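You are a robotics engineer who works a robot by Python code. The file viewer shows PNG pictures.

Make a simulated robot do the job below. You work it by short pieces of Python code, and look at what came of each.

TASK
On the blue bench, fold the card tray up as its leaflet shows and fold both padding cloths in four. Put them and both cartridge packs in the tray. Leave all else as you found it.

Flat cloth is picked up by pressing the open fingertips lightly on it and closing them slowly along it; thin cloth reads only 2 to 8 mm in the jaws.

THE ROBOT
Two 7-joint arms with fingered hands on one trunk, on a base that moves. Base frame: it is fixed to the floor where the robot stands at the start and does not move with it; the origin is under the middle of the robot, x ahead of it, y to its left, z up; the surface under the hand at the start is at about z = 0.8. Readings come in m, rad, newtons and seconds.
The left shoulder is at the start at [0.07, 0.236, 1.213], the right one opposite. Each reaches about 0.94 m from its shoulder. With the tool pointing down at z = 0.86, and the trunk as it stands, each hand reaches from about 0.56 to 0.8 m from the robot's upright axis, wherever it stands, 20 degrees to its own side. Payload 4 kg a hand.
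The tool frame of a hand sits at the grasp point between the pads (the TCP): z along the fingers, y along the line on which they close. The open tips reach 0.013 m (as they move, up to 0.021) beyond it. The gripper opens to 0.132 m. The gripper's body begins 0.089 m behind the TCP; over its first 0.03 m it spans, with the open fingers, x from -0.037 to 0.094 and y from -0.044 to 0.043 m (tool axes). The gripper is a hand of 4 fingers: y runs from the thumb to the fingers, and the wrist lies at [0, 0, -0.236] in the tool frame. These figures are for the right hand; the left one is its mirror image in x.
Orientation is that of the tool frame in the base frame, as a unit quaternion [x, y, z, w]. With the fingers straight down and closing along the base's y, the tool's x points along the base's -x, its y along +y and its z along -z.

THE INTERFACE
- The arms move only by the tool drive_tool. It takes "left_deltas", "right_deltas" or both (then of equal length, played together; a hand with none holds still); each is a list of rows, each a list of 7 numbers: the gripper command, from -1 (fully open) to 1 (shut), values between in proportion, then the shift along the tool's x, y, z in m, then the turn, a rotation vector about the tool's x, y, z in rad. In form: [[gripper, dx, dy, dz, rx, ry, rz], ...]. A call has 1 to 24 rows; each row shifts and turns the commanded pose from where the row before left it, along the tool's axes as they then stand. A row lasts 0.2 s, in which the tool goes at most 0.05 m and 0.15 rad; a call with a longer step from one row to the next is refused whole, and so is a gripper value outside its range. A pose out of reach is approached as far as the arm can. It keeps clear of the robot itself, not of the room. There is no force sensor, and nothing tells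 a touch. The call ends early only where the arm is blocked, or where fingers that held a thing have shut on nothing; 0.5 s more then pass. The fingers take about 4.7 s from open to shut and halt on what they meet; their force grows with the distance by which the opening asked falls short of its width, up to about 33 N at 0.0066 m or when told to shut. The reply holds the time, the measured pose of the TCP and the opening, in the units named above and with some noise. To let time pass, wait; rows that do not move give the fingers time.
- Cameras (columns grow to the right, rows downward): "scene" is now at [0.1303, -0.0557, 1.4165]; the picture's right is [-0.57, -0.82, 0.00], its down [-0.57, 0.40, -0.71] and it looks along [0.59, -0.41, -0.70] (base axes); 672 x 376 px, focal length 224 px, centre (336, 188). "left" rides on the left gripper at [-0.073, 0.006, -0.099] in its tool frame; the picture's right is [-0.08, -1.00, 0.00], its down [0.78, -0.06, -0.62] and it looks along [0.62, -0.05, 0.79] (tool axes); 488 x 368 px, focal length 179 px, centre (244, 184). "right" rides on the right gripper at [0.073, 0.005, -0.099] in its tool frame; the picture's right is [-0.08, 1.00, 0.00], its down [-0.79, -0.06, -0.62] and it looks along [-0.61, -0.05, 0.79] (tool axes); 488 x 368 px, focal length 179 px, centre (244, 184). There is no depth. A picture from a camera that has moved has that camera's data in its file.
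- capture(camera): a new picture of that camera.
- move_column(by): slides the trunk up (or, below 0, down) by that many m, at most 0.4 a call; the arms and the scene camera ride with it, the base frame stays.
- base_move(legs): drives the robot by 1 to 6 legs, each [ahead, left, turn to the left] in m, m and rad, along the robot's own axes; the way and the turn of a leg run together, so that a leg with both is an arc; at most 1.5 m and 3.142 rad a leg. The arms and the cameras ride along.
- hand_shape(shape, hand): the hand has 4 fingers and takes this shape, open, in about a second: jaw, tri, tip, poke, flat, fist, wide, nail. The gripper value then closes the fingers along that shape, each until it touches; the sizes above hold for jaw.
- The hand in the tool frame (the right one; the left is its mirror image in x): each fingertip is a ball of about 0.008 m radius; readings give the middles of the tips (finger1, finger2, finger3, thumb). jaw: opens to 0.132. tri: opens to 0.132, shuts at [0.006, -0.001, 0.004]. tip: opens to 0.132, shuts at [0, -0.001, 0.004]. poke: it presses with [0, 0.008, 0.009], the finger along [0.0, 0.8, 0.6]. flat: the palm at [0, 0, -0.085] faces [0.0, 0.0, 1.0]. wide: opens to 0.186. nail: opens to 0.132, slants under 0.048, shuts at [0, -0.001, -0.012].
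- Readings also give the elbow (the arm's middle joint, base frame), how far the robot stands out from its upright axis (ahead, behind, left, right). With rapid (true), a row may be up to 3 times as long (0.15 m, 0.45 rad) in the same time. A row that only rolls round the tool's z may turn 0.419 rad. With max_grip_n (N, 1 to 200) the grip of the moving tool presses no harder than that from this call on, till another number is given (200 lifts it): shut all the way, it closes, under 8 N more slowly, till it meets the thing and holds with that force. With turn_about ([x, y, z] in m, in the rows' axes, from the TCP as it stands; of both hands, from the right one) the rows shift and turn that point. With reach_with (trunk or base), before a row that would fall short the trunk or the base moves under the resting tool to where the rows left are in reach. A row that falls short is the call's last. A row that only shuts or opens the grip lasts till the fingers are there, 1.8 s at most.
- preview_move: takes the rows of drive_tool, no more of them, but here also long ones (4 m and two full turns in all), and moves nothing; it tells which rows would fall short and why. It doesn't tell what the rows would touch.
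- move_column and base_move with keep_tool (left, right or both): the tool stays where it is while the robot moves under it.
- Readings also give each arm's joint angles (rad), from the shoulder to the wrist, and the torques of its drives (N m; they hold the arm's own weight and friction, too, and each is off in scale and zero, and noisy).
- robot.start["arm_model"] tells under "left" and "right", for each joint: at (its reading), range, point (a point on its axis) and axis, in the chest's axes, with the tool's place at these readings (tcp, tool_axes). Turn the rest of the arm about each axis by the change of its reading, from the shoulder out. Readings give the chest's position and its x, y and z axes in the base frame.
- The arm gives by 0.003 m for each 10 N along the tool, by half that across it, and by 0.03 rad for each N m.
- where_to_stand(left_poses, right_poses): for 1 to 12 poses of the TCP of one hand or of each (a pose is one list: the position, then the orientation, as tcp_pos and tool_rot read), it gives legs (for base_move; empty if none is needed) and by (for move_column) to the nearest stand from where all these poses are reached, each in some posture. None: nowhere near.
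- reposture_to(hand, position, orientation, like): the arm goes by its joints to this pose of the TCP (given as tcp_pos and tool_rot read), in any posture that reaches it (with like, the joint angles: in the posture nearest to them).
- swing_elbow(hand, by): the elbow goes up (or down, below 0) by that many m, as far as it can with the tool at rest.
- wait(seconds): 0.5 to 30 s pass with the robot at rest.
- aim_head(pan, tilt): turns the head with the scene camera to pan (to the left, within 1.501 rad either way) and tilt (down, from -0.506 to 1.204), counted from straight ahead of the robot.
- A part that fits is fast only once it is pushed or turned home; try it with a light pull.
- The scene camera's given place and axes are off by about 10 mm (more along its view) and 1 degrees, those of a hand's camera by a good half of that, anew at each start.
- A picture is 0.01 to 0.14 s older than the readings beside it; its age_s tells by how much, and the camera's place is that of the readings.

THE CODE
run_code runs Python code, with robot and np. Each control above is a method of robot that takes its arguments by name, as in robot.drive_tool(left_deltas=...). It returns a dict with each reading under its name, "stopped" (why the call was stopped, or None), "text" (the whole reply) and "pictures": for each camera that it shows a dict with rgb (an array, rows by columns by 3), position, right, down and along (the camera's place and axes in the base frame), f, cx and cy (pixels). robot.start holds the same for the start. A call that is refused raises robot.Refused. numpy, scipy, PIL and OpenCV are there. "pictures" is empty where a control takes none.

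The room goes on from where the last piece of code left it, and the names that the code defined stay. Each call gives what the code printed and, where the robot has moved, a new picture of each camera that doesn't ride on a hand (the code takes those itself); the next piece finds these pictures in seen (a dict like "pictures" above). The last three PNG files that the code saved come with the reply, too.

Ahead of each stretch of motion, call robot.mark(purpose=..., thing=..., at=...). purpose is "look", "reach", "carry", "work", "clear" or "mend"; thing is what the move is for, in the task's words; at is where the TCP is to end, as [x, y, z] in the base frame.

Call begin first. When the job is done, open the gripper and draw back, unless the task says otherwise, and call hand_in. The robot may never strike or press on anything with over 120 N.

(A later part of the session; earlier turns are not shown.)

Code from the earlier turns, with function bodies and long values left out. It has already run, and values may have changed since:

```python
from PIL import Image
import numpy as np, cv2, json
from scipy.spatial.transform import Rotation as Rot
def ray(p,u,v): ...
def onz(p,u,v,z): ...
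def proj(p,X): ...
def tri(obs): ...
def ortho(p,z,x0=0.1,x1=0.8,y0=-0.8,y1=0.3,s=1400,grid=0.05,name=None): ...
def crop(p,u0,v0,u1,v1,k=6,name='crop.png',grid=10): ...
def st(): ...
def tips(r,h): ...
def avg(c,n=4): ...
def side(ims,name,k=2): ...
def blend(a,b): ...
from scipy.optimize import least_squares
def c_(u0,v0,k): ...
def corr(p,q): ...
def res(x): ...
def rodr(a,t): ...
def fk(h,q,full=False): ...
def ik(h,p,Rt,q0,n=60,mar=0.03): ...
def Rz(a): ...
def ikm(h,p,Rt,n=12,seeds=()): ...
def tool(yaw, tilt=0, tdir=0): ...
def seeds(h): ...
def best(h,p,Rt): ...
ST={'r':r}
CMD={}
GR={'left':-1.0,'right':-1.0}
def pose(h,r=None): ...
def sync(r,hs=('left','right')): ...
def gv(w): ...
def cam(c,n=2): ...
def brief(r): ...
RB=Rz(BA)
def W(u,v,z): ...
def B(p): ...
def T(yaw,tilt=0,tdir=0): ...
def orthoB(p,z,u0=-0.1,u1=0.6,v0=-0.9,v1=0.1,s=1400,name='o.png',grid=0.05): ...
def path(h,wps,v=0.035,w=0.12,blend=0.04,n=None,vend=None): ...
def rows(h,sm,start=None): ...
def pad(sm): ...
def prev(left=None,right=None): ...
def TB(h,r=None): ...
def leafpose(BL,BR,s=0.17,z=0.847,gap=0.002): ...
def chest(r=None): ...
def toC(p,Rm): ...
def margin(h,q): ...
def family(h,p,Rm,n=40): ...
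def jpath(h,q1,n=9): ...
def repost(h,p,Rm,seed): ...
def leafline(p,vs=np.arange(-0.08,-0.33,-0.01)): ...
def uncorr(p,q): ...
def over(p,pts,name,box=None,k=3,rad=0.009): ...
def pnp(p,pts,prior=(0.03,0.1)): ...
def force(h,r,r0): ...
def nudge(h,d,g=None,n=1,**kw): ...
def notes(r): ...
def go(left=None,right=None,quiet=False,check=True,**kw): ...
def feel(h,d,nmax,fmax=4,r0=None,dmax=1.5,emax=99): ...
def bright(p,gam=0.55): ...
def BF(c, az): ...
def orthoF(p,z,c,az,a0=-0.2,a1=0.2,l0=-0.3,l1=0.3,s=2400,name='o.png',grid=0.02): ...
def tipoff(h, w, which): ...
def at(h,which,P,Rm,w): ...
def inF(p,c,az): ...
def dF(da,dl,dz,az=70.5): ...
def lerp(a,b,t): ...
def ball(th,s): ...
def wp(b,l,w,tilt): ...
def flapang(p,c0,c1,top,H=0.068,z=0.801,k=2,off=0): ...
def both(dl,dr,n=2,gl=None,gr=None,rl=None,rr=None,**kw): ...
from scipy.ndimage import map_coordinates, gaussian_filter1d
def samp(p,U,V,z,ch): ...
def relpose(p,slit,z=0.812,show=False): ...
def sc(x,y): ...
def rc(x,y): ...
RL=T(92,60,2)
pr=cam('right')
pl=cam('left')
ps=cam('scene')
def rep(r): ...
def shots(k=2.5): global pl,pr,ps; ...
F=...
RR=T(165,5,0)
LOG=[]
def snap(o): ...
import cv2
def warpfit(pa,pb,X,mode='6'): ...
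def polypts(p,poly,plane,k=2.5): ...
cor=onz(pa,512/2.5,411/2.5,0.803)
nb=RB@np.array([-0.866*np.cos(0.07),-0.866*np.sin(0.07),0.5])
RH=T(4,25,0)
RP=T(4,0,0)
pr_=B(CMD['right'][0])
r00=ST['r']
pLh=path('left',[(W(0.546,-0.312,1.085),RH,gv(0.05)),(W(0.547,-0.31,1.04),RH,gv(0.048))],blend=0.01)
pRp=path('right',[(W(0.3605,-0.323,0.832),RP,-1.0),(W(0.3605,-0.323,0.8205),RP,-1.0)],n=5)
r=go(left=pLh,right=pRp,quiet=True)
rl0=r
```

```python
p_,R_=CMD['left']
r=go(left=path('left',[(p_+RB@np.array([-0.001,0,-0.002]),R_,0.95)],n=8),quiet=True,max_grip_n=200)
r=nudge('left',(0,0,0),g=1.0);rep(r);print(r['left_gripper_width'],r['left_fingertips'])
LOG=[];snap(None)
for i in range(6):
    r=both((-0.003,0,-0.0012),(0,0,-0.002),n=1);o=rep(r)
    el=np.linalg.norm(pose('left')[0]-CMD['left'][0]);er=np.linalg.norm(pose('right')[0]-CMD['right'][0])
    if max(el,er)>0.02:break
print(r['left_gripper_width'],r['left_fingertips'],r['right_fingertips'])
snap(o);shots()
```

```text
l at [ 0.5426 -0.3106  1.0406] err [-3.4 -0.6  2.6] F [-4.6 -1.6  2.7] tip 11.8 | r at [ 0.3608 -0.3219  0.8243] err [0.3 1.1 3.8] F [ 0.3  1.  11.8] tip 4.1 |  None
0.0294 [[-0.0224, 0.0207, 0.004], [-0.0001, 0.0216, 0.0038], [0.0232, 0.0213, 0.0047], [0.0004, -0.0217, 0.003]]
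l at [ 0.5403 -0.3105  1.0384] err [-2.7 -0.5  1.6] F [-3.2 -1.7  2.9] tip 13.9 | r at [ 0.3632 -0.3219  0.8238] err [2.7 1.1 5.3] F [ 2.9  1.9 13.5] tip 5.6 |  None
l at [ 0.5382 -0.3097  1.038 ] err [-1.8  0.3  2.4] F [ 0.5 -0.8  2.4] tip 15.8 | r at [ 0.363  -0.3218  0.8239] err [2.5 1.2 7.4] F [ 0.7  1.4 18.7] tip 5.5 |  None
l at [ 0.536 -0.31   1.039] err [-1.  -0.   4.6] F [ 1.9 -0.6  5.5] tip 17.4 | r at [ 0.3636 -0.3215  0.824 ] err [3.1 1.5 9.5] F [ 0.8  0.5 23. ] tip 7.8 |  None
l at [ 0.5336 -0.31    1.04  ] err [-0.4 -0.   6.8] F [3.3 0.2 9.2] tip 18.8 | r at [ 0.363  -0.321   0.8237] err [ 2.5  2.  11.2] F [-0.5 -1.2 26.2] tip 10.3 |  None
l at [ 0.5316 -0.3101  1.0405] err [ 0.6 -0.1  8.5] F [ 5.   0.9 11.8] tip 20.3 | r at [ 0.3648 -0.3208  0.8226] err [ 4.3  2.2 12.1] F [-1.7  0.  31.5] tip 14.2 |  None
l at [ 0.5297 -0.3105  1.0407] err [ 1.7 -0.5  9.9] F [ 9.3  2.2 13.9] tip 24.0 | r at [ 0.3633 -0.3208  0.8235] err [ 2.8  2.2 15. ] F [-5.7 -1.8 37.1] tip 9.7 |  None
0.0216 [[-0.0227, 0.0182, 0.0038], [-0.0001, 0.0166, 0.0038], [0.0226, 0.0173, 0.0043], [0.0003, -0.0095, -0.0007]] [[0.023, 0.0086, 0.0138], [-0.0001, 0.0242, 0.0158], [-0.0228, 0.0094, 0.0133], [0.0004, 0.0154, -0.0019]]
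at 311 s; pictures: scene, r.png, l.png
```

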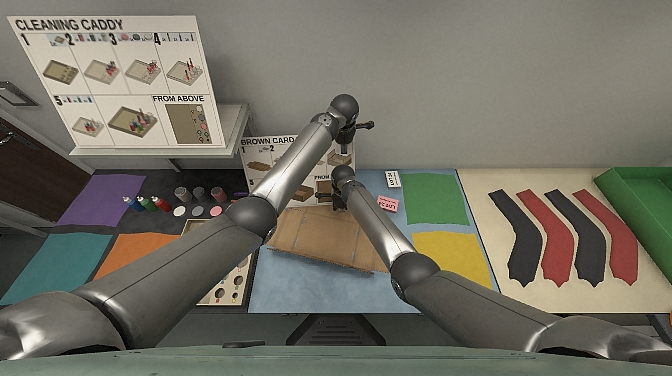

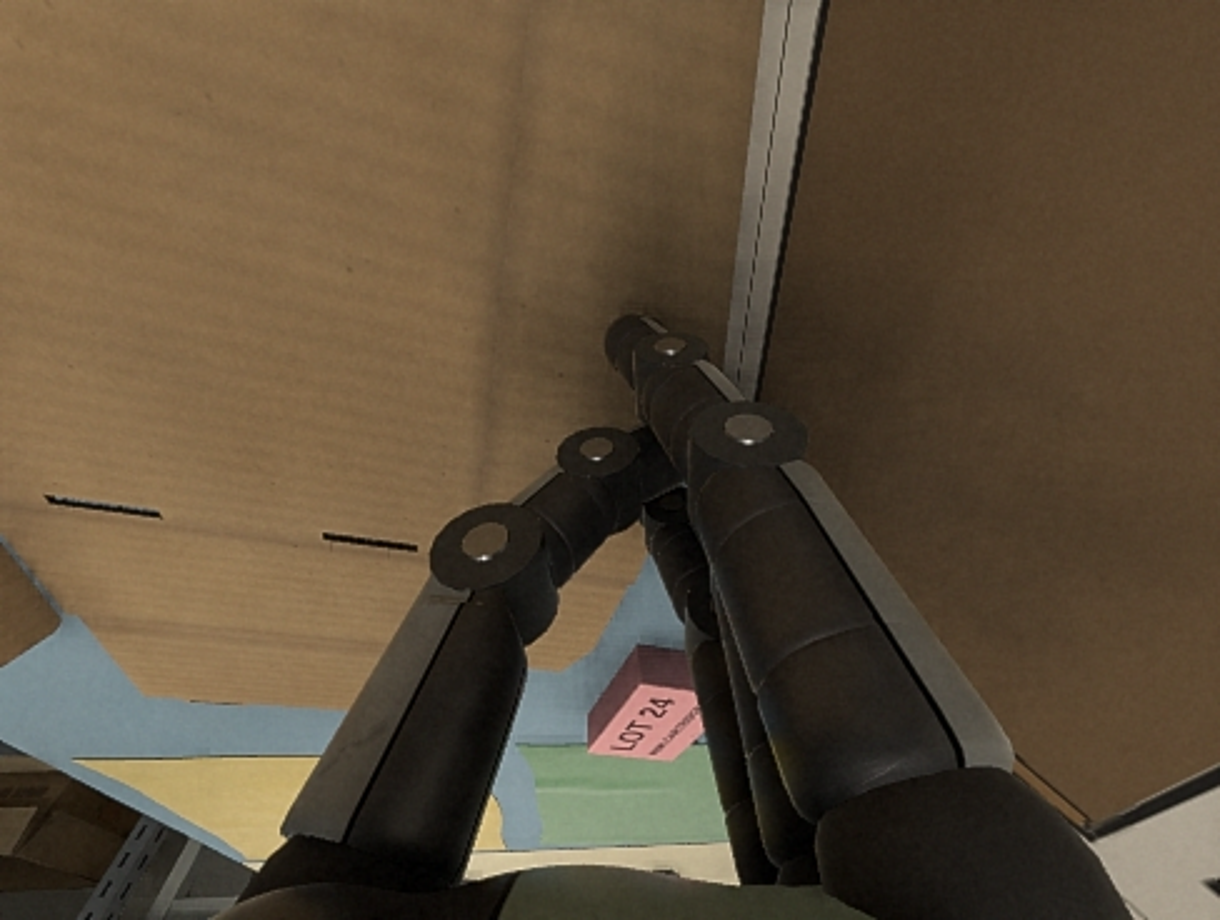

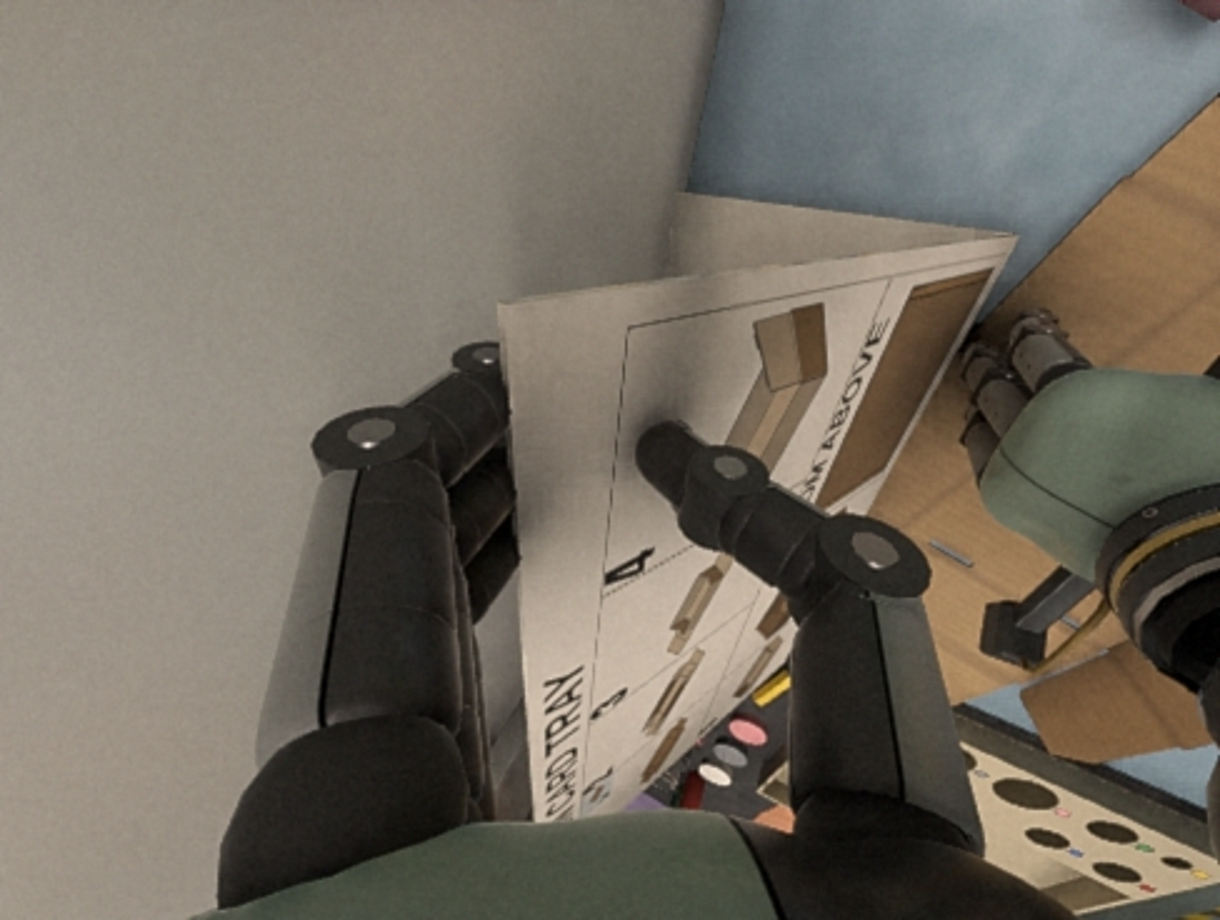

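```python
for i in range(9):
    pL0=B(pose('left')[0])
    er=np.linalg.norm(pose('right')[0]-CMD['right'][0])
    r=both((-0.003,0,-0.0005),(0,0,-0.001 if er<0.019 else 0),n=1);o=rep(r)
    el=np.linalg.norm(pose('left')[0]-CMD['left'][0]);er=np.linalg.norm(pose('right')[0]-CMD['right'][0])
    if max(el,er)>0.0225:break
print(r['left_gripper_width'],r['left_fingertips'],r['right_fingertips'])
def shots(k=2.5,n=1):
    global pr,pl,ps
    pr=cam('right',n);pl=cam('left',n)
    Image.fromarray(pr['rgb']).resize((int(488*k),int(368*k)),Image.BICUBIC).save('r.png')
    Image.fromarray(pl['rgb']).resize((int(488*k),int(368*k)),Image.BICUBIC).save('l.png')
shots()
```

```text
l at [ 0.5268 -0.311   1.0408] err [ 1.8 -1.  10.5] F [ 8.   2.4 15.3] tip 25.5 | r at [ 0.3658 -0.3204  0.8234] err [ 5.3  2.6 15.9] F [-2.  -1.5 38.1] tip 12.9 |  None
l at [ 0.5252 -0.3111  1.0411] err [ 3.2 -1.1 11.3] F [11.   2.8 16.9] tip 25.5 | r at [ 0.3652 -0.3207  0.8239] err [ 4.7  2.3 17.4] F [-3.9 -2.5 39.6] tip 12.7 |  None
l at [ 0.5234 -0.3111  1.0411] err [ 4.4 -1.1 11.8] F [13.3  2.  16. ] tip 26.2 | r at [ 0.365  -0.3202  0.8239] err [ 4.5  2.8 18.4] F [-6.5 -2.1 44.1] tip 14.7 |  None
l at [ 0.5213 -0.3112  1.041 ] err [ 5.3 -1.2 12.2] F [14.7  3.  17.9] tip 27.8 | r at [ 0.3646 -0.3198  0.8238] err [ 4.1  3.2 18.3] F [-7.5 -1.4 43.1] tip 15.0 |  None
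l at [ 0.519  -0.3109  1.041 ] err [ 6.  -0.9 12.7] F [17.9  1.8 16.5] tip 29.0 | r at [ 0.3638 -0.3194  0.8237] err [ 3.3  3.6 18.2] F [-10.6  -0.9  47.2] tip 16.8 |  None
l at [ 0.5165 -0.3113  1.0405] err [ 6.5 -1.3 12.7] F [18.5  2.9 18.9] tip 29.5 | r at [ 0.3618 -0.3189  0.8228] err [ 1.3  4.1 18.3] F [-12.7  -1.2  46.6] tip 17.2 |  None
l at [ 0.5144 -0.3109  1.0407] err [ 7.4 -0.9 13.4] F [21.   3.1 19.3] tip 30.2 | r at [ 0.3619 -0.3186  0.8238] err [ 1.4  4.4 20.3] F [-15.2  -0.3  51.8] tip 13.1 |  None
l at [ 0.5117 -0.3115  1.0407] err [ 7.7 -1.5 13.9] F [21.1  1.7 19.6] tip 31.1 | r at [ 0.3617 -0.3183  0.8238] err [ 1.2  4.7 20.3] F [-15.6   0.8  51.4] tip 15.3 |  None
l at [ 0.5099 -0.3112  1.0406] err [ 8.9 -1.2 14.3] F [24.   2.7 20. ] tip 31.1 | r at [ 0.361  -0.3178  0.8231] err [ 0.5  5.2 19.6] F [-17.8   0.9  52.1] tip 17.6 |  None
0.0216 [[-0.0229, 0.0223, 0.0049], [-0.0004, 0.0228, 0.0051], [0.0234, 0.0218, 0.0052], [-0.0001, -0.0024, -0.0054]] [[0.023, 0.0086, 0.0138], [0.0004, 0.0166, 0.0161], [-0.0224, 0.0093, 0.0135], [-0.0005, 0.0075, 0.003]]
at 320 s; pictures: scene, r.png, l.png
```

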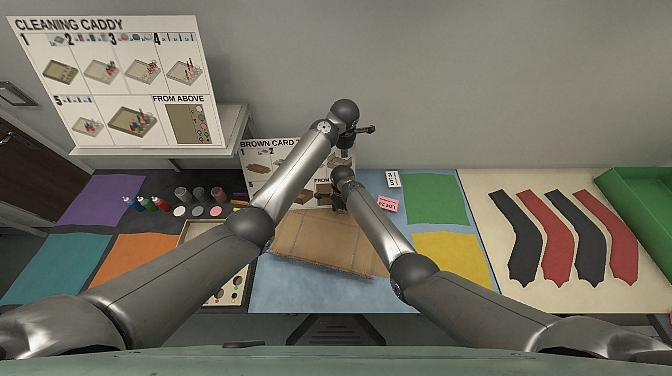

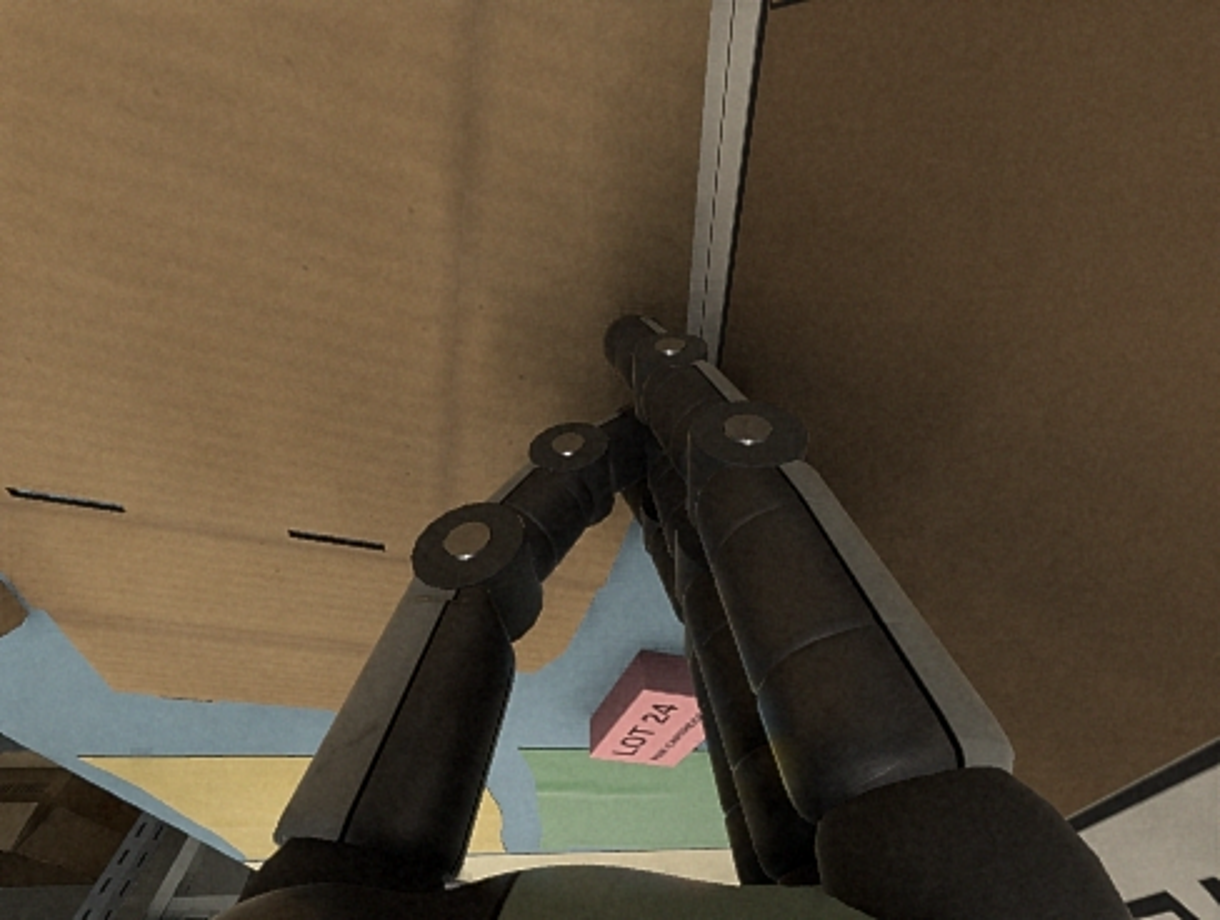

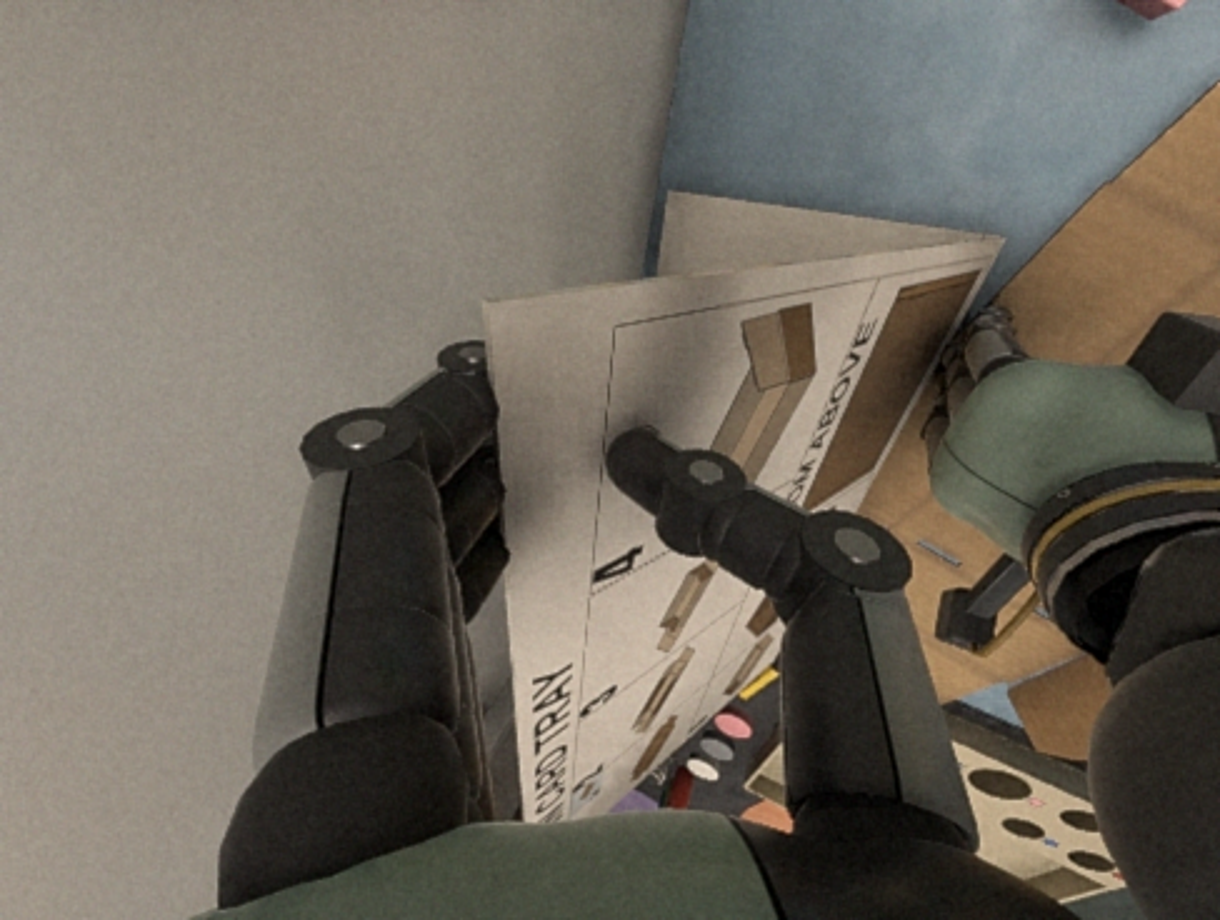

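```python
pa=LOG[0][2]
Image.fromarray(pa['rgb']).resize((1220,920),Image.BICUBIC).save('a.png')
corL=W(0.41,-0.362,0.803)
def leaftilt(pb,x0=None):
    Xl=polypts(pa,[[(545,315),(1040,245),(990,330),(870,480),(800,440),(680,400),(640,450),(700,540),(780,590),(770,690),(570,810),(560,810)]],(corL,nb))
    g,x,sd,q=warpfit2(pa,pb,Xl,x0)
    top=corL+RB@np.array([0.15,0.01,0.26]);rear=corL+RB@np.array([0.19,0.013,0]);lf=corL+RB@np.array([-0.03,0.42,0])
    print('rot deg',np.round(np.degrees(RB.T@x[3:]),2),'q',round(q,2),[(k,np.round(RB.T@(g(P)[0]-P)*1000,1).tolist()) for k,P in (('cor',corL),('top',top),('rear',rear),('left',lf))])
def warpfit2(pa,pb,X,x0=None):
    ga=cv2.GaussianBlur(np.log(pa['rgb'].astype(np.float32).mean(2)+8),(0,0),0.8);gb=cv2.GaussianBlur(np.log(pb['rgb'].astype(np.float32).mean(2)+8),(0,0),0.8)
    x=np.zeros(6) if x0 is None else np.r_[RB@np.array(x0[:3]),RB@np.array(x0[3:])];c0=X.mean(0)
    for sg in (4,2.5,1.2,0.01):
        A_=cv2.GaussianBlur(ga,(0,0),sg);B_=cv2.GaussianBlur(gb,(0,0),sg)
        A_=A_-cv2.GaussianBlur(A_,(0,0),6);B_=B_-cv2.GaussianBlur(B_,(0,0),6)
        ua=proj(pa,X);va=map_coordinates(A_,[ua[:,1]-.5,ua[:,0]-.5],order=1)
        def f(x):
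            Y=(X-c0)@Rot.from_rotvec(x[3:]).as_matrix().T+c0+x[:3];ub=proj(pb,Y)
            return map_coordinates(B_,[ub[:,1]-.5,ub[:,0]-.5],order=1)-va
        s=least_squares(f,x,x_scale=[1e-3]*3+[1e-2]*3,loss='soft_l1',f_scale=0.03,jac=lambda x:np.stack([(f(x+e)-f(x-e))/(2*e.sum()) for e in np.diag([1e-4]*3+[1e-3]*3)],1));x=s.x
    return (lambda P:(np.atleast_2d(P)-c0)@Rot.from_rotvec(x[3:]).as_matrix().T+c0+x[:3]),x,0,np.sqrt(np.mean(s.fun**2))/va.std()
leaftilt(LOG[1][2],[-0.004,0,0,0,-0.01,0]);leaftilt(pl,[-0.018,0,0.004,0,-0.04,0])
```

```text
rot deg [ 0.04 -1.11 -0.05] q 0.29 [('cor', [-2.0, 0.2, 0.4]), ('top', [-7.0, -0.1, 3.3]), ('rear', [-2.0, 0.0, 4.1]), ('left', [-1.7, 0.2, 0.1])]
rot deg [ 0.06 -1.5  -0.92] q 0.61 [('cor', [-17.7, 1.4, 0.2]), ('top', [-24.4, -1.2, 4.0]), ('rear', [-17.6, -1.7, 5.2]), ('left', [-10.9, 1.8, -0.1])]
at 320 s; pictures: a.png
```

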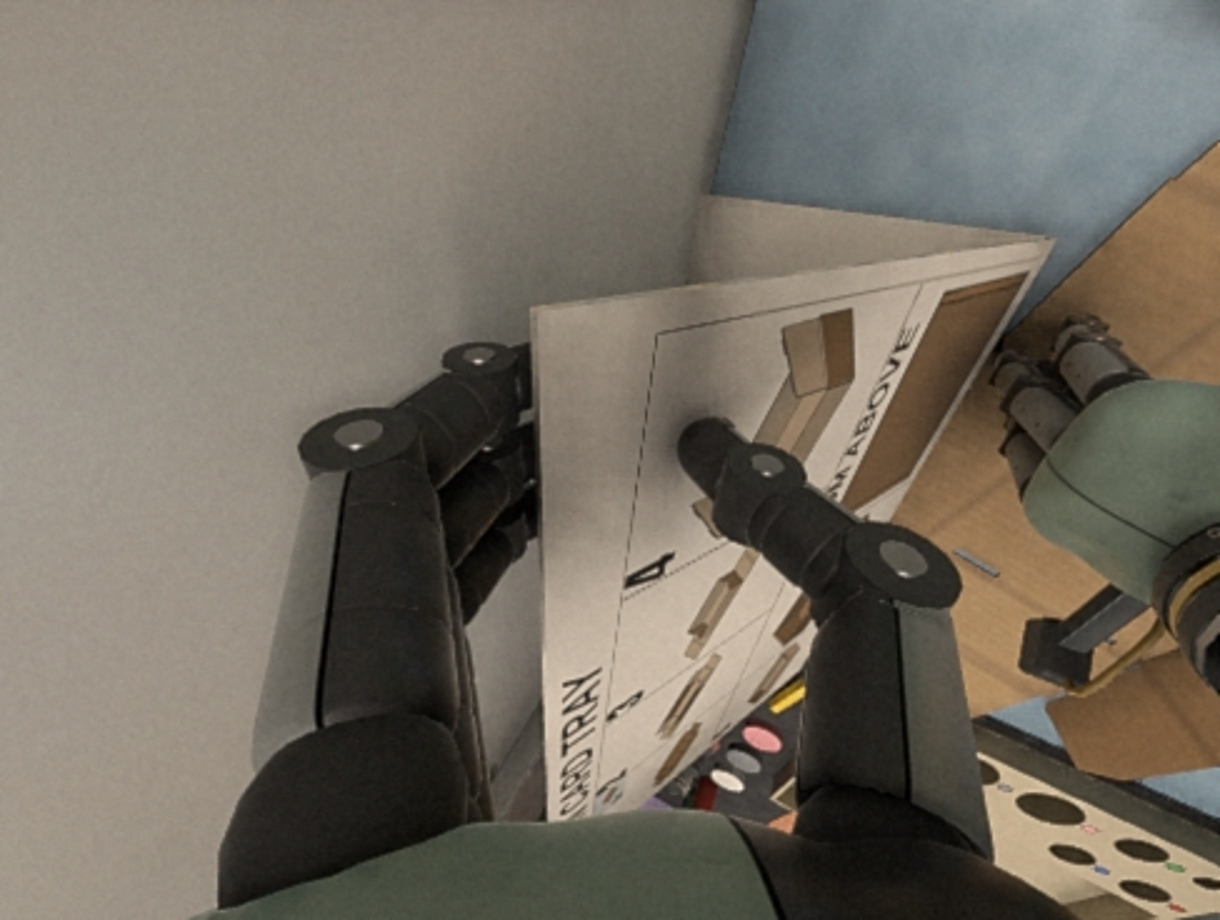

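```python
pM=[(o,pl)]
for i in range(7):
    er=np.linalg.norm(pose('right')[0]-CMD['right'][0])
    r=both((-0.003,0,-0.0002),(0.001,0.0005,0 if er>0.0195 else -0.001),n=1);o=rep(r)
    el=np.linalg.norm(pose('left')[0]-CMD['left'][0]);er=np.linalg.norm(pose('right')[0]-CMD['right'][0])
    if max(el,er)>0.023:break
print(r['left_gripper_width'],r['left_fingertips'],r['right_fingertips'])
shots();pM.append((o,pl))
```

```text
l at [ 0.5115 -0.3109  1.0446] err [13.5 -0.9 18.5] F [11.3  3.5  9.5] tip 30.7 | r at [ 0.3565 -0.3173  0.8239] err [-5.   5.2 20.4] F [-14.7  -1.9  10.2] tip 10.9 |  None
l at [ 0.5092 -0.3109  1.0452] err [14.2 -0.9 19.3] F [13.   4.  10.9] tip 30.7 | r at [ 0.3576 -0.3164  0.8244] err [-4.9  5.6 20.9] F [-18.3  -2.1  14.9] tip 11.3 |  None
0.0195 [[-0.0235, 0.0174, 0.0044], [-0.001, 0.017, 0.0037], [0.0232, 0.0168, 0.0041], [0.0, -0.0028, -0.0049]] [[0.023, 0.0086, 0.0138], [-0.0004, 0.0225, 0.0165], [-0.0224, 0.0093, 0.0135], [-0.0002, 0.0138, -0.0002]]
at 326 s; pictures: scene, r.png, l.png
```

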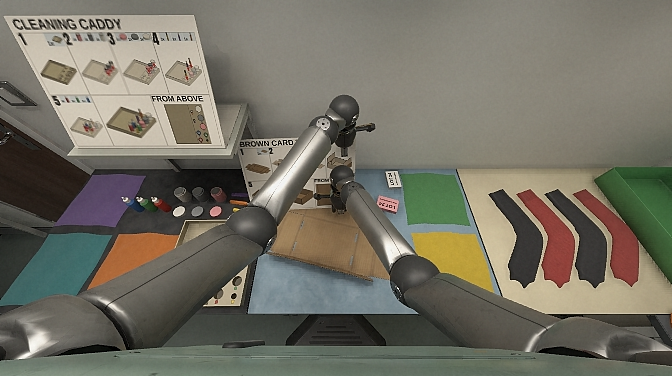

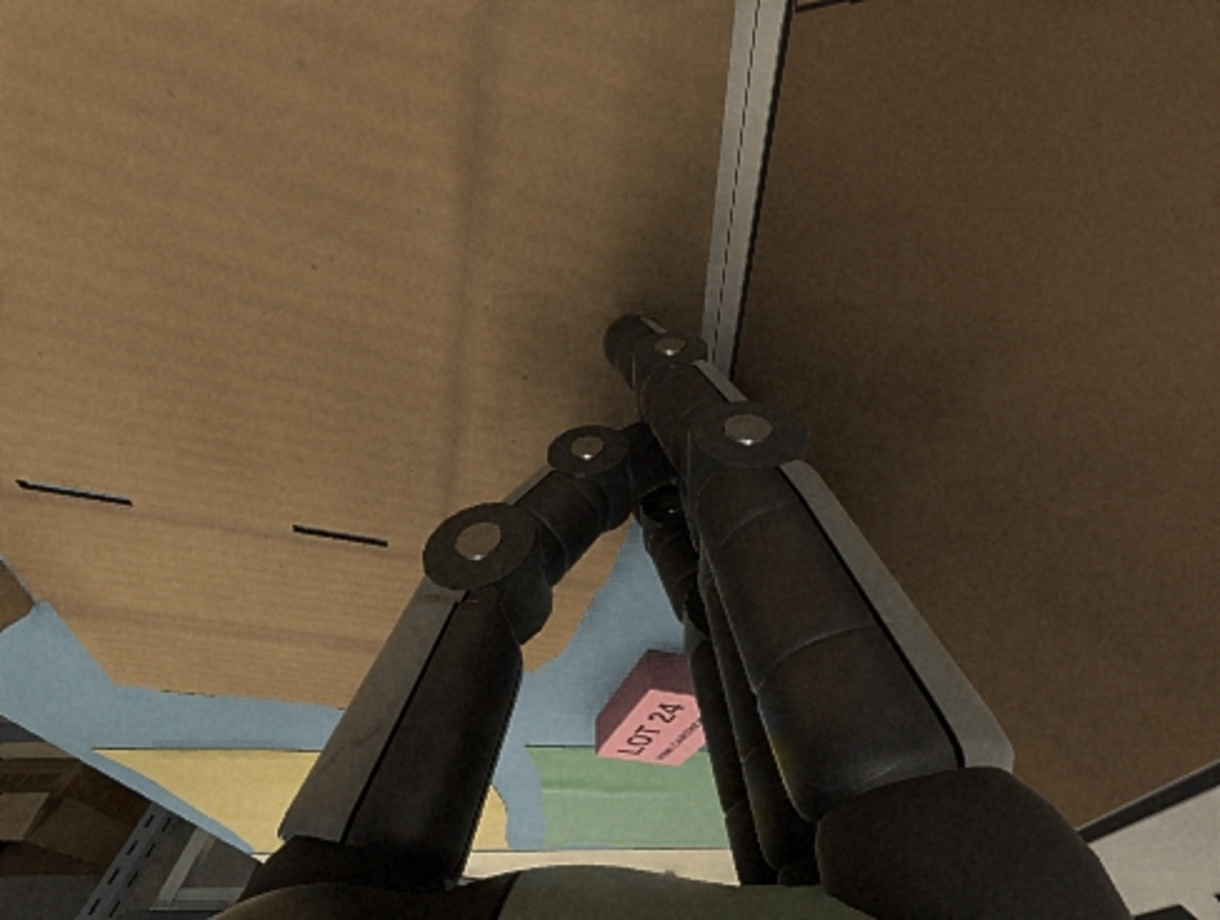

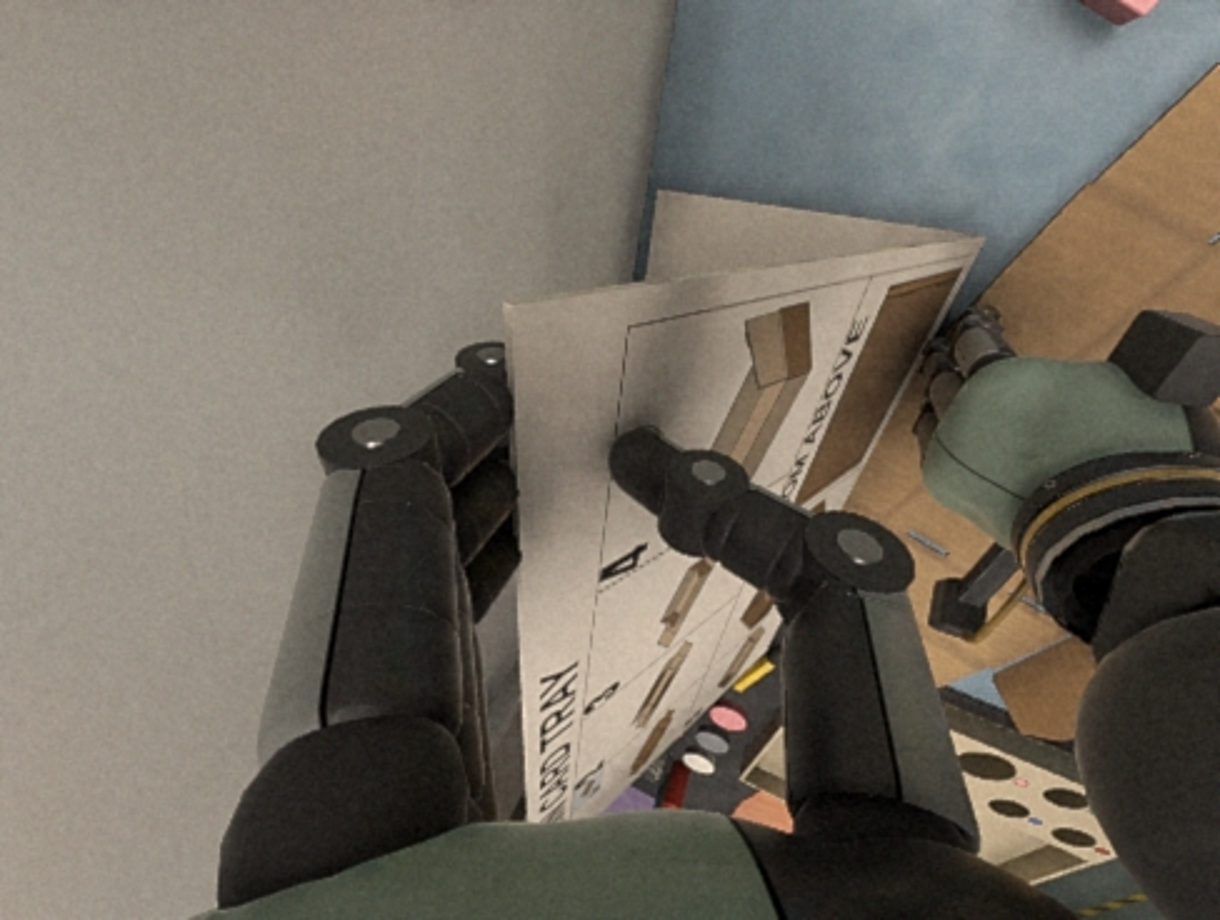

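```python
print(notes(r));brief(r)
def leaftilt(pb,x0=None):
    Xl=polypts(pa,[[(548,318),(1035,248),(985,330),(880,465),(840,440),(800,420),(760,380),(640,390),(600,440),(620,520),(690,590),(770,600),(770,690),(570,810),(562,810)]],(corL,nb))
    g,x,sd,q=warpfit2(pa,pb,Xl,x0)
    top=corL+RB@np.array([0.15,0.01,0.26]);rear=corL+RB@np.array([0.19,0.013,0]);lf=corL+RB@np.array([-0.03,0.42,0])
    print('rot deg',np.round(np.degrees(RB.T@x[3:]),2),'q',round(q,2),[(k,np.round(RB.T@(g(P)[0]-P)*1000,1).tolist()) for k,P in (('cor',corL),('top',top),('rear',rear),('left',lf))])
leaftilt(LOG[1][2],[-0.004,0,0,0,-0.01,0]);leaftilt(pM[0][1],[-0.021,0,0.003,0,-0.03,-0.01]);leaftilt(pM[1][1],[-0.025,0,0.004,0,-0.06,-0.01]);leaftilt(pM[1][1],[-0.025,0,0.004,0,-0.03,-0.01])
```

```text
["left joints allow a turn about the tool's z of: [1.571, -1.396]", "right joints allow a turn about the tool's z of: [0.0, -4.887]"]
t 325.6 stopped None
left [ 0.6825 -0.1818  1.0452] err mm [13.9 -3.2 19.3] rot [-0.01   0.052 -0.   ] w 0.0195 q [ 0.7  -0.16 -0.49  1.11 -0.19 -1.46  0.78] tau [4.42, -8.14, -2.32, 5.59, -1.37, -2.04, -0.03]
right [ 0.532  -0.1626  0.8244] err mm [-3.9  6.4 20.9] rot [ 0.003 -0.019  0.003] w 0.1261 q [ 0.39 -0.16 -0.37  0.98  0.01 -1.38  0.32] tau [20.16, -3.5, 0.62, 9.04, 0.34, 4.18, -0.22]
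rot deg [ 0.05 -1.11 -0.05] q 0.17 [('cor', [-2.0, 0.2, 0.3]), ('top', [-7.1, -0.1, 3.2]), ('rear', [-2.0, 0.1, 4.0]), ('left', [-1.7, 0.2, 0.1])]
rot deg [ 0.09 -1.51 -0.93] q 0.22 [('cor', [-17.7, 1.5, 0.0]), ('top', [-24.5, -1.3, 3.9]), ('rear', [-17.6, -1.6, 5.0]), ('left', [-10.9, 1.9, -0.1])]
rot deg [-0.02 -2.17 -1.27] q 0.24 [('cor', [-18.1, 2.3, 0.7]), ('top', [-27.8, -0.8, 6.2]), ('rear', [-18.0, -1.9, 7.8]), ('left', [-8.7, 2.9, -0.5])]
rot deg [-0.02 -2.17 -1.27] q 0.24 [('cor', [-18.1, 2.3, 0.7]), ('top', [-27.8, -0.8, 6.2]), ('rear', [-18.0, -1.9, 7.8]), ('left', [-8.7, 2.9, -0.5])]
at 326 s; pictures: none, as the robot has not moved
```

```python
def wrench(h,r,r0):
    q=np.array(r[h+'_joint angles']);p,Rm,P,A=fk(h,q,True);J=np.c_[np.cross(A,p-P),A]
    dt=np.array(r[h+'_joint torques'])-np.array(r0[h+'_joint torques'])
    w=np.array([1,1,1,1,3,3,3.]);lam=np.diag([0.01]*3+[0.5]*3)
    x=np.linalg.lstsq(np.r_[J*w[:,None],lam],np.r_[-dt*w,np.zeros(6)],rcond=None)[0];M=RB.T@chest(r)[1];return M@x[:3],M@x[3:]
def rep2(r):
    F,M=wrench('left',r,rl0);Fr,Mr=wrench('right',r,r00)
    print('L',np.round(B(pose('left',r)[0]),4),np.round(F,1),np.round(M,2),'Medge %.1f'%(F[0]*0.238-F[2]*0.135+M[1]),'| R',np.round(B(pose('right',r)[0]),4),np.round(Fr,1),np.round(Mr,2),'chest',np.round(r['chest position'],4),r['chest axes'][0][2],r['stopped']);return F,Fr
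rep2(LOG[1][3]);rep2(ST['r'])
for i in range(9):
    F,Fr=rep2(ST['r']) if i==0 else (F,Fr)
    r=both((-0.0025,0,0.0003),(0,0,-0.004 if Fr[2]<42 else (-0.001 if Fr[2]<50 else 0)),n=1);F,Fr=rep2(r)
    if np.linalg.norm(F)>36:break
pl=cam('left',1);pM.append((o,pl));leaftilt(pl,[-0.03,0,0.005,0,-0.06,-0.02])
Image.fromarray(pl['rgb']).resize((1220,920),Image.BICUBIC).save('l.png')
```

```text
L [ 0.5297 -0.3105  1.0407] [10.9  0.5 13.1] [0.54 0.08 0.39] Medge 0.9 | R [ 0.3633 -0.3208  0.8235] [-15.7  -5.7  43.5] [ 0.99 -2.31 -0.04] chest [-0.0111 -0.0426  1.4582] 0.0 None
L [ 0.5092 -0.3109  1.0452] [17.4  0.8  9.7] [1.03 0.57 0.49] Medge 3.4 | R [ 0.3576 -0.3164  0.8244] [-16.1  -1.   13.4] [-0.18  0.56 -0.09] chest [-0.0067 -0.0432  1.4579] -0.0031 None
L [ 0.5092 -0.3109  1.0452] [17.4  0.8  9.7] [1.03 0.57 0.49] Medge 3.4 | R [ 0.3576 -0.3164  0.8244] [-16.1  -1.   13.4] [-0.18  0.56 -0.09] chest [-0.0067 -0.0432  1.4579] -0.0031 None
L [ 0.5067 -0.3093  1.0507] [14.1  3.9 17.9] [0.92 0.24 0.47] Medge 1.2 | R [ 0.361  -0.3151  0.8256] [-12.3  -1.8  19.2] [-0.4  -0.2   0.03] chest [-0.0092 -0.0418  1.4581] -0.0011 None
L [ 0.5049 -0.3089  1.0518] [16.3  5.8 18.7] [ 0.92 -0.13  0.46] Medge 1.2 | R [ 0.3614 -0.3146  0.8256] [-15.3  -4.1  29.9] [-0.12 -0.15 -0.14] chest [-0.0103 -0.0415  1.4583] -0.0003 None
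L [ 0.5031 -0.3083  1.0526] [18.6  6.2 19.3] [ 0.95 -0.13  0.5 ] Medge 1.7 | R [ 0.3635 -0.3141  0.8257] [-15.1  -4.5  37.6] [ 0.08 -0.   -0.16] chest [-0.011  -0.0413  1.4582] 0.0 None
L [ 0.5022 -0.3075  1.0535] [21.1  8.3 18.6] [ 1.15 -0.48  0.66] Medge 2.0 | R [ 0.3646 -0.3134  0.826 ] [-21.4  -8.2  49.4] [ 0.34 -1.04 -0.26] chest [-0.0115 -0.0412  1.4584] 0.0005 None
t 332.3 stopped stopped in row 1 (right hand): the arm was blocked; the commanded pose is now the measured one
left [ 0.6791 -0.1766  1.0573] err mm [22.8 -0.  29.9] rot [-0.023  0.059  0.008] w 0.0185 q [ 0.69 -0.16 -0.46  1.17 -0.2  -1.5   0.77] tau [8.94, -8.34, -2.03, 7.94, -0.76, -0.38, -0.07]
right [ 0.5383 -0.1607  0.8274] err mm [ 2.4  8.3 40.9] rot [-0.025 -0.058 -0.013] w 0.1261 q [ 0.39 -0.15 -0.43  0.99  0.05 -1.36  0.34] tau [17.2, -6.13, 0.44, 7.92, -0.04, 2.33, -0.16]
Traceback (most recent call last):
  File "code86", line 13, in <module>
    r=both((-0.0025,0,0.0003),(0,0,-0.004 if Fr[2]<42 else (-0.001 if Fr[2]<50 else 0)),n=1);F,Fr=rep2(r)
  File "code48", line 8, in both
    return go(**o,quiet=True,**kw)
  File "code30", line 16, in go
    brief(r);sync(r,list(sm));raise RuntimeError('cut short: %s %s'%(r['stopped'],notes(r)))
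                              ^^^^^^^^^^^^^^^^^^^^^^^^^^^^^^^^^^^^^^^^^^^^^^^^^^^^^^^^^^^^^^
RuntimeError: cut short: stopped in row 1 (right hand): the arm was blocked; the commanded pose is now the measured one ["left joints allow a turn about the tool's z of: [6.109, -1.396]", "right joints allow a turn about the tool's z of: [0.0, -5.061]", 'stopped in row 1 (right hand): the arm was blocked; the commanded pose is now the measured one']
at 332 s; pictures: scene
```

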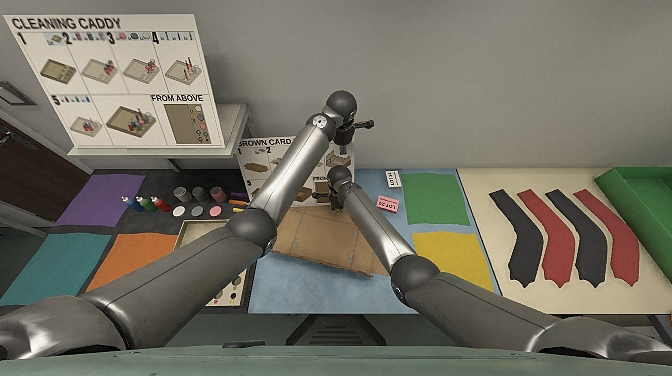

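```python
rep2(ST['r'])
shots();pM.append((o,pl))
for x0 in ([-0.03,0,0.008,0,-0.08,-0.02],[-0.025,0,0.008,0,-0.06,-0.03]): leaftilt(pl,x0)
```

```text
L [ 0.505  -0.3063  1.0573] [11.1  2.4  7.6] [0.86 1.11 0.38] Medge 2.7 | R [ 0.3635 -0.3135  0.8274] [-9.3 -2.2  9.3] [-0.52 -0.03  0.03] chest [-0.0072 -0.043   1.4569] -0.0031 stopped in row 1 (right hand): the arm was blocked; the commanded pose is now the measured one
rot deg [-0.56 -5.92 -0.91] q 0.31 [('cor', [-6.4, 5.6, 6.0]), ('top', [-33.9, 6.1, 20.1]), ('rear', [-7.2, 2.7, 25.6]), ('left', [0.6, 6.0, -0.8])]
rot deg [-0.56 -5.92 -0.91] q 0.31 [('cor', [-6.4, 5.6, 6.0]), ('top', [-33.9, 6.1, 20.1]), ('rear', [-7.2, 2.7, 25.6]), ('left', [0.6, 6.0, -0.8])]
at 335 s; pictures: r.png, l.png
```

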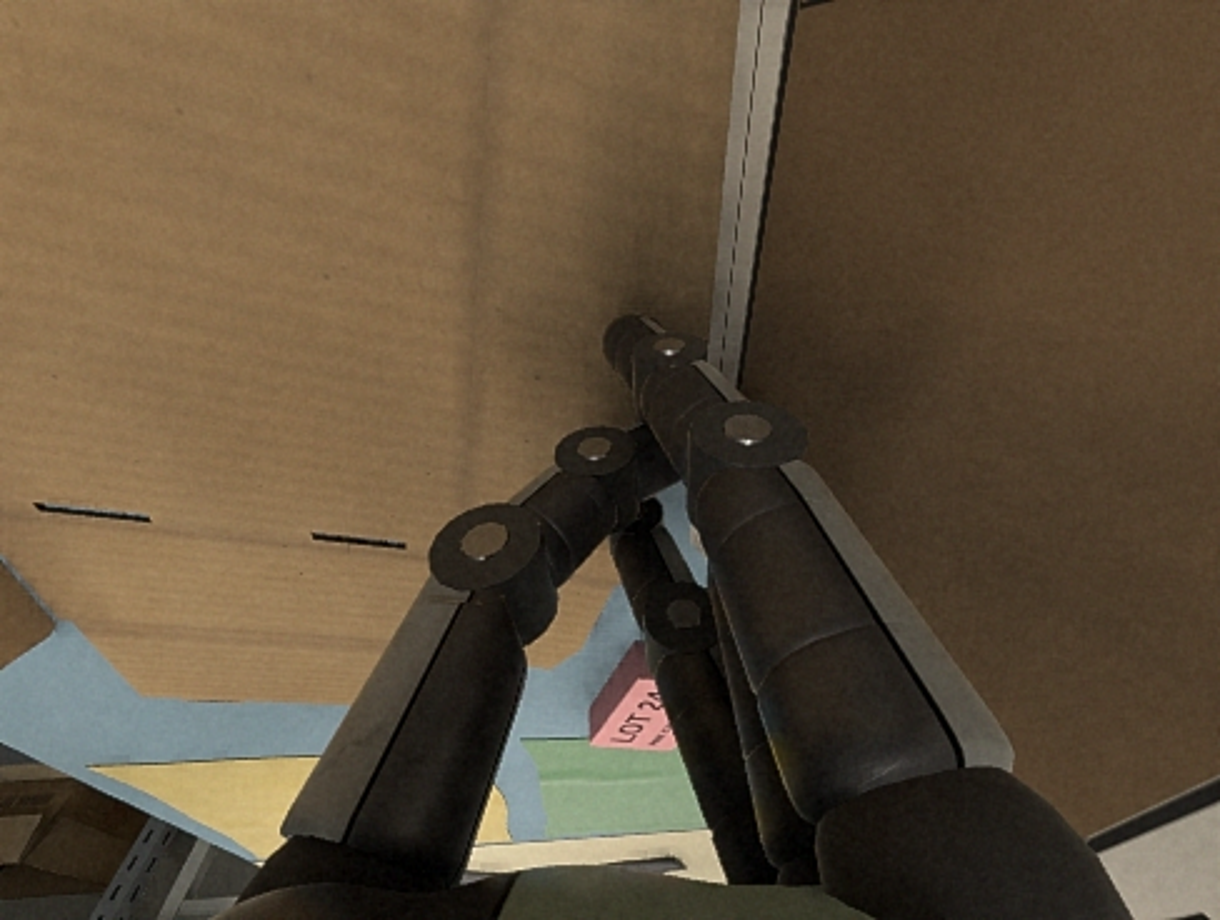

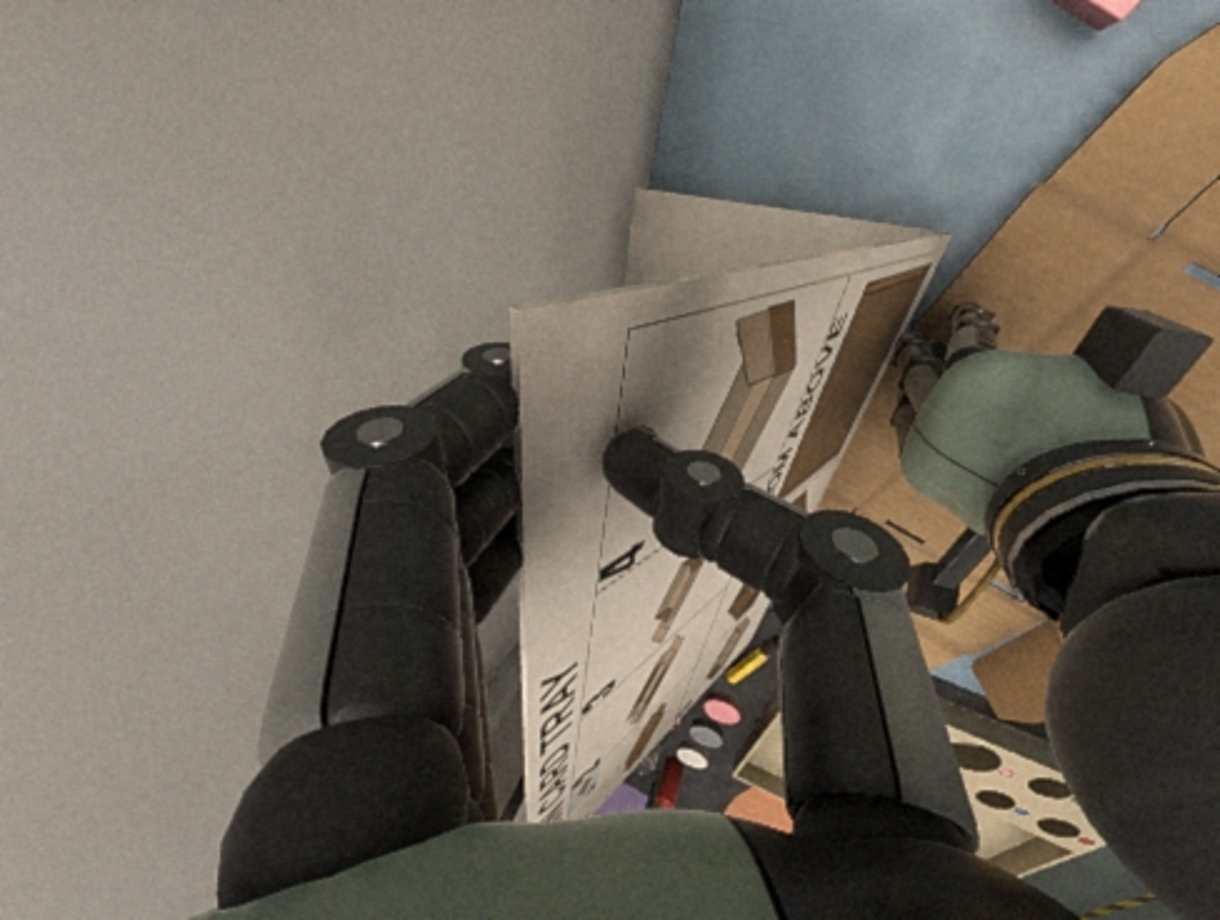

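```python
F,Fr=rep2(ST['r'])
for i in range(16):
    zR=B(pose('right')[0])[2]
    dzr=float(np.clip(-(44-Fr[2])/3.0,-3.5,1))*1e-3
    dzl=float(np.clip((F[2]-7)/3.0,-2.5,2))*1e-3
    dul=-0.002 if (zR<0.8262 and F[0]<26) else 0
    r=both((dul,0,dzl),(0,0,dzr),n=1);F,Fr=rep2(r)
    if i>8 and dul==0 and abs(dzr)<0.0006:break
pl=cam('left',1);pM.append((o,pl));leaftilt(pl,[-0.03,0,0.006,0,-0.07,-0.02])
Image.fromarray(pl['rgb']).resize((1220,920),Image.BICUBIC).save('l.png')
```

```text
L [ 0.505  -0.3063  1.0573] [11.1  2.4  7.6] [0.86 1.11 0.38] Medge 2.7 | R [ 0.3635 -0.3135  0.8274] [-9.3 -2.2  9.3] [-0.52 -0.03  0.03] chest [-0.0072 -0.043   1.4569] -0.0031 stopped in row 1 (right hand): the arm was blocked; the commanded pose is now the measured one
L [ 0.5047 -0.304   1.0586] [10.7  6.1  8.9] [0.71 0.23 0.42] Medge 1.6 | R [ 0.3639 -0.3121  0.8268] [-7.2 -1.9 14.4] [ 0.11  0.44 -0.18] chest [-0.0085 -0.0417  1.458 ] -0.0018 None
L [ 0.5048 -0.3031  1.0592] [11.8  7.6  8. ] [ 0.95 -0.1   0.55] Medge 1.6 | R [ 0.3664 -0.3115  0.8267] [-12.   -4.2  24.3] [ 0.11 -0.97 -0.16] chest [-0.0087 -0.0415  1.458 ] -0.0015 None
L [ 0.5042 -0.3026  1.0595] [12.7  8.8  8.7] [0.86 0.04 0.53] Medge 1.9 | R [ 0.3656 -0.3109  0.8264] [-11.7  -3.4  28.7] [-0.15 -0.44 -0.19] chest [-0.0099 -0.0407  1.4581] -0.0007 None
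L [ 0.5044 -0.3022  1.0592] [14.1  8.9  6.9] [ 1.13 -0.02  0.61] Medge 2.4 | R [ 0.3673 -0.3105  0.8261] [-13.9  -4.8  36.4] [ 0.28 -0.84 -0.23] chest [-0.0102 -0.0408  1.4581] -0.0005 None
L [ 0.5038 -0.3014  1.0598] [17.  11.2  7.1] [ 1.23 -0.38  0.71] Medge 2.7 | R [ 0.3682 -0.3099  0.8263] [-15.7  -6.4  45.1] [ 0.51 -0.85 -0.29] chest [-0.0108 -0.0406  1.4583] -0.0001 None
L [ 0.5037 -0.3013  1.06  ] [16.6 10.7  8. ] [ 1.17 -0.1   0.64] Medge 2.8 | R [ 0.368  -0.3096  0.8262] [-12.6  -5.4  40.5] [ 0.14 -0.73 -0.22] chest [-0.0108 -0.0405  1.4582] 0.0 None
L [ 0.5036 -0.3012  1.0602] [15.1 10.9  7.2] [ 1.17 -0.41  0.67] Medge 2.2 | R [ 0.3677 -0.3094  0.8262] [-15.   -5.7  41.7] [ 0.25 -1.04 -0.25] chest [-0.0109 -0.0407  1.4581] 0.0 None
L [ 0.5037 -0.3013  1.0606] [16.2 11.5  7.1] [ 1.23 -0.48  0.72] Medge 2.4 | R [ 0.3676 -0.3093  0.8263] [-18.4  -6.6  47.2] [ 0.37 -1.4  -0.21] chest [-0.0116 -0.0404  1.458 ] 0.0005 None
L [ 0.5038 -0.3015  1.0602] [16.3  9.6  6.9] [ 1.2  -0.08  0.67] Medge 2.9 | R [ 0.3679 -0.3087  0.8267] [-13.7  -4.9  43.2] [-0.06 -0.57 -0.1 ] chest [-0.0105 -0.0403  1.458 ] -0.0002 None
L [ 0.5035 -0.3016  1.06  ] [16.7  9.   6.7] [1.23 0.07 0.63] Medge 3.2 | R [ 0.3675 -0.3084  0.8271] [-15.6  -4.6  45.3] [-0.57 -1.04 -0.13] chest [-0.0109 -0.0404  1.458 ] 0.0001 None
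rot deg [-0.64 -6.58 -0.52] q 0.32 [('cor', [-3.9, 8.5, 6.9]), ('top', [-34.6, 10.2, 22.2]), ('rear', [-5.0, 6.9, 28.5]), ('left', [0.4, 8.7, -1.0])]
at 344 s; pictures: scene, l.png
```

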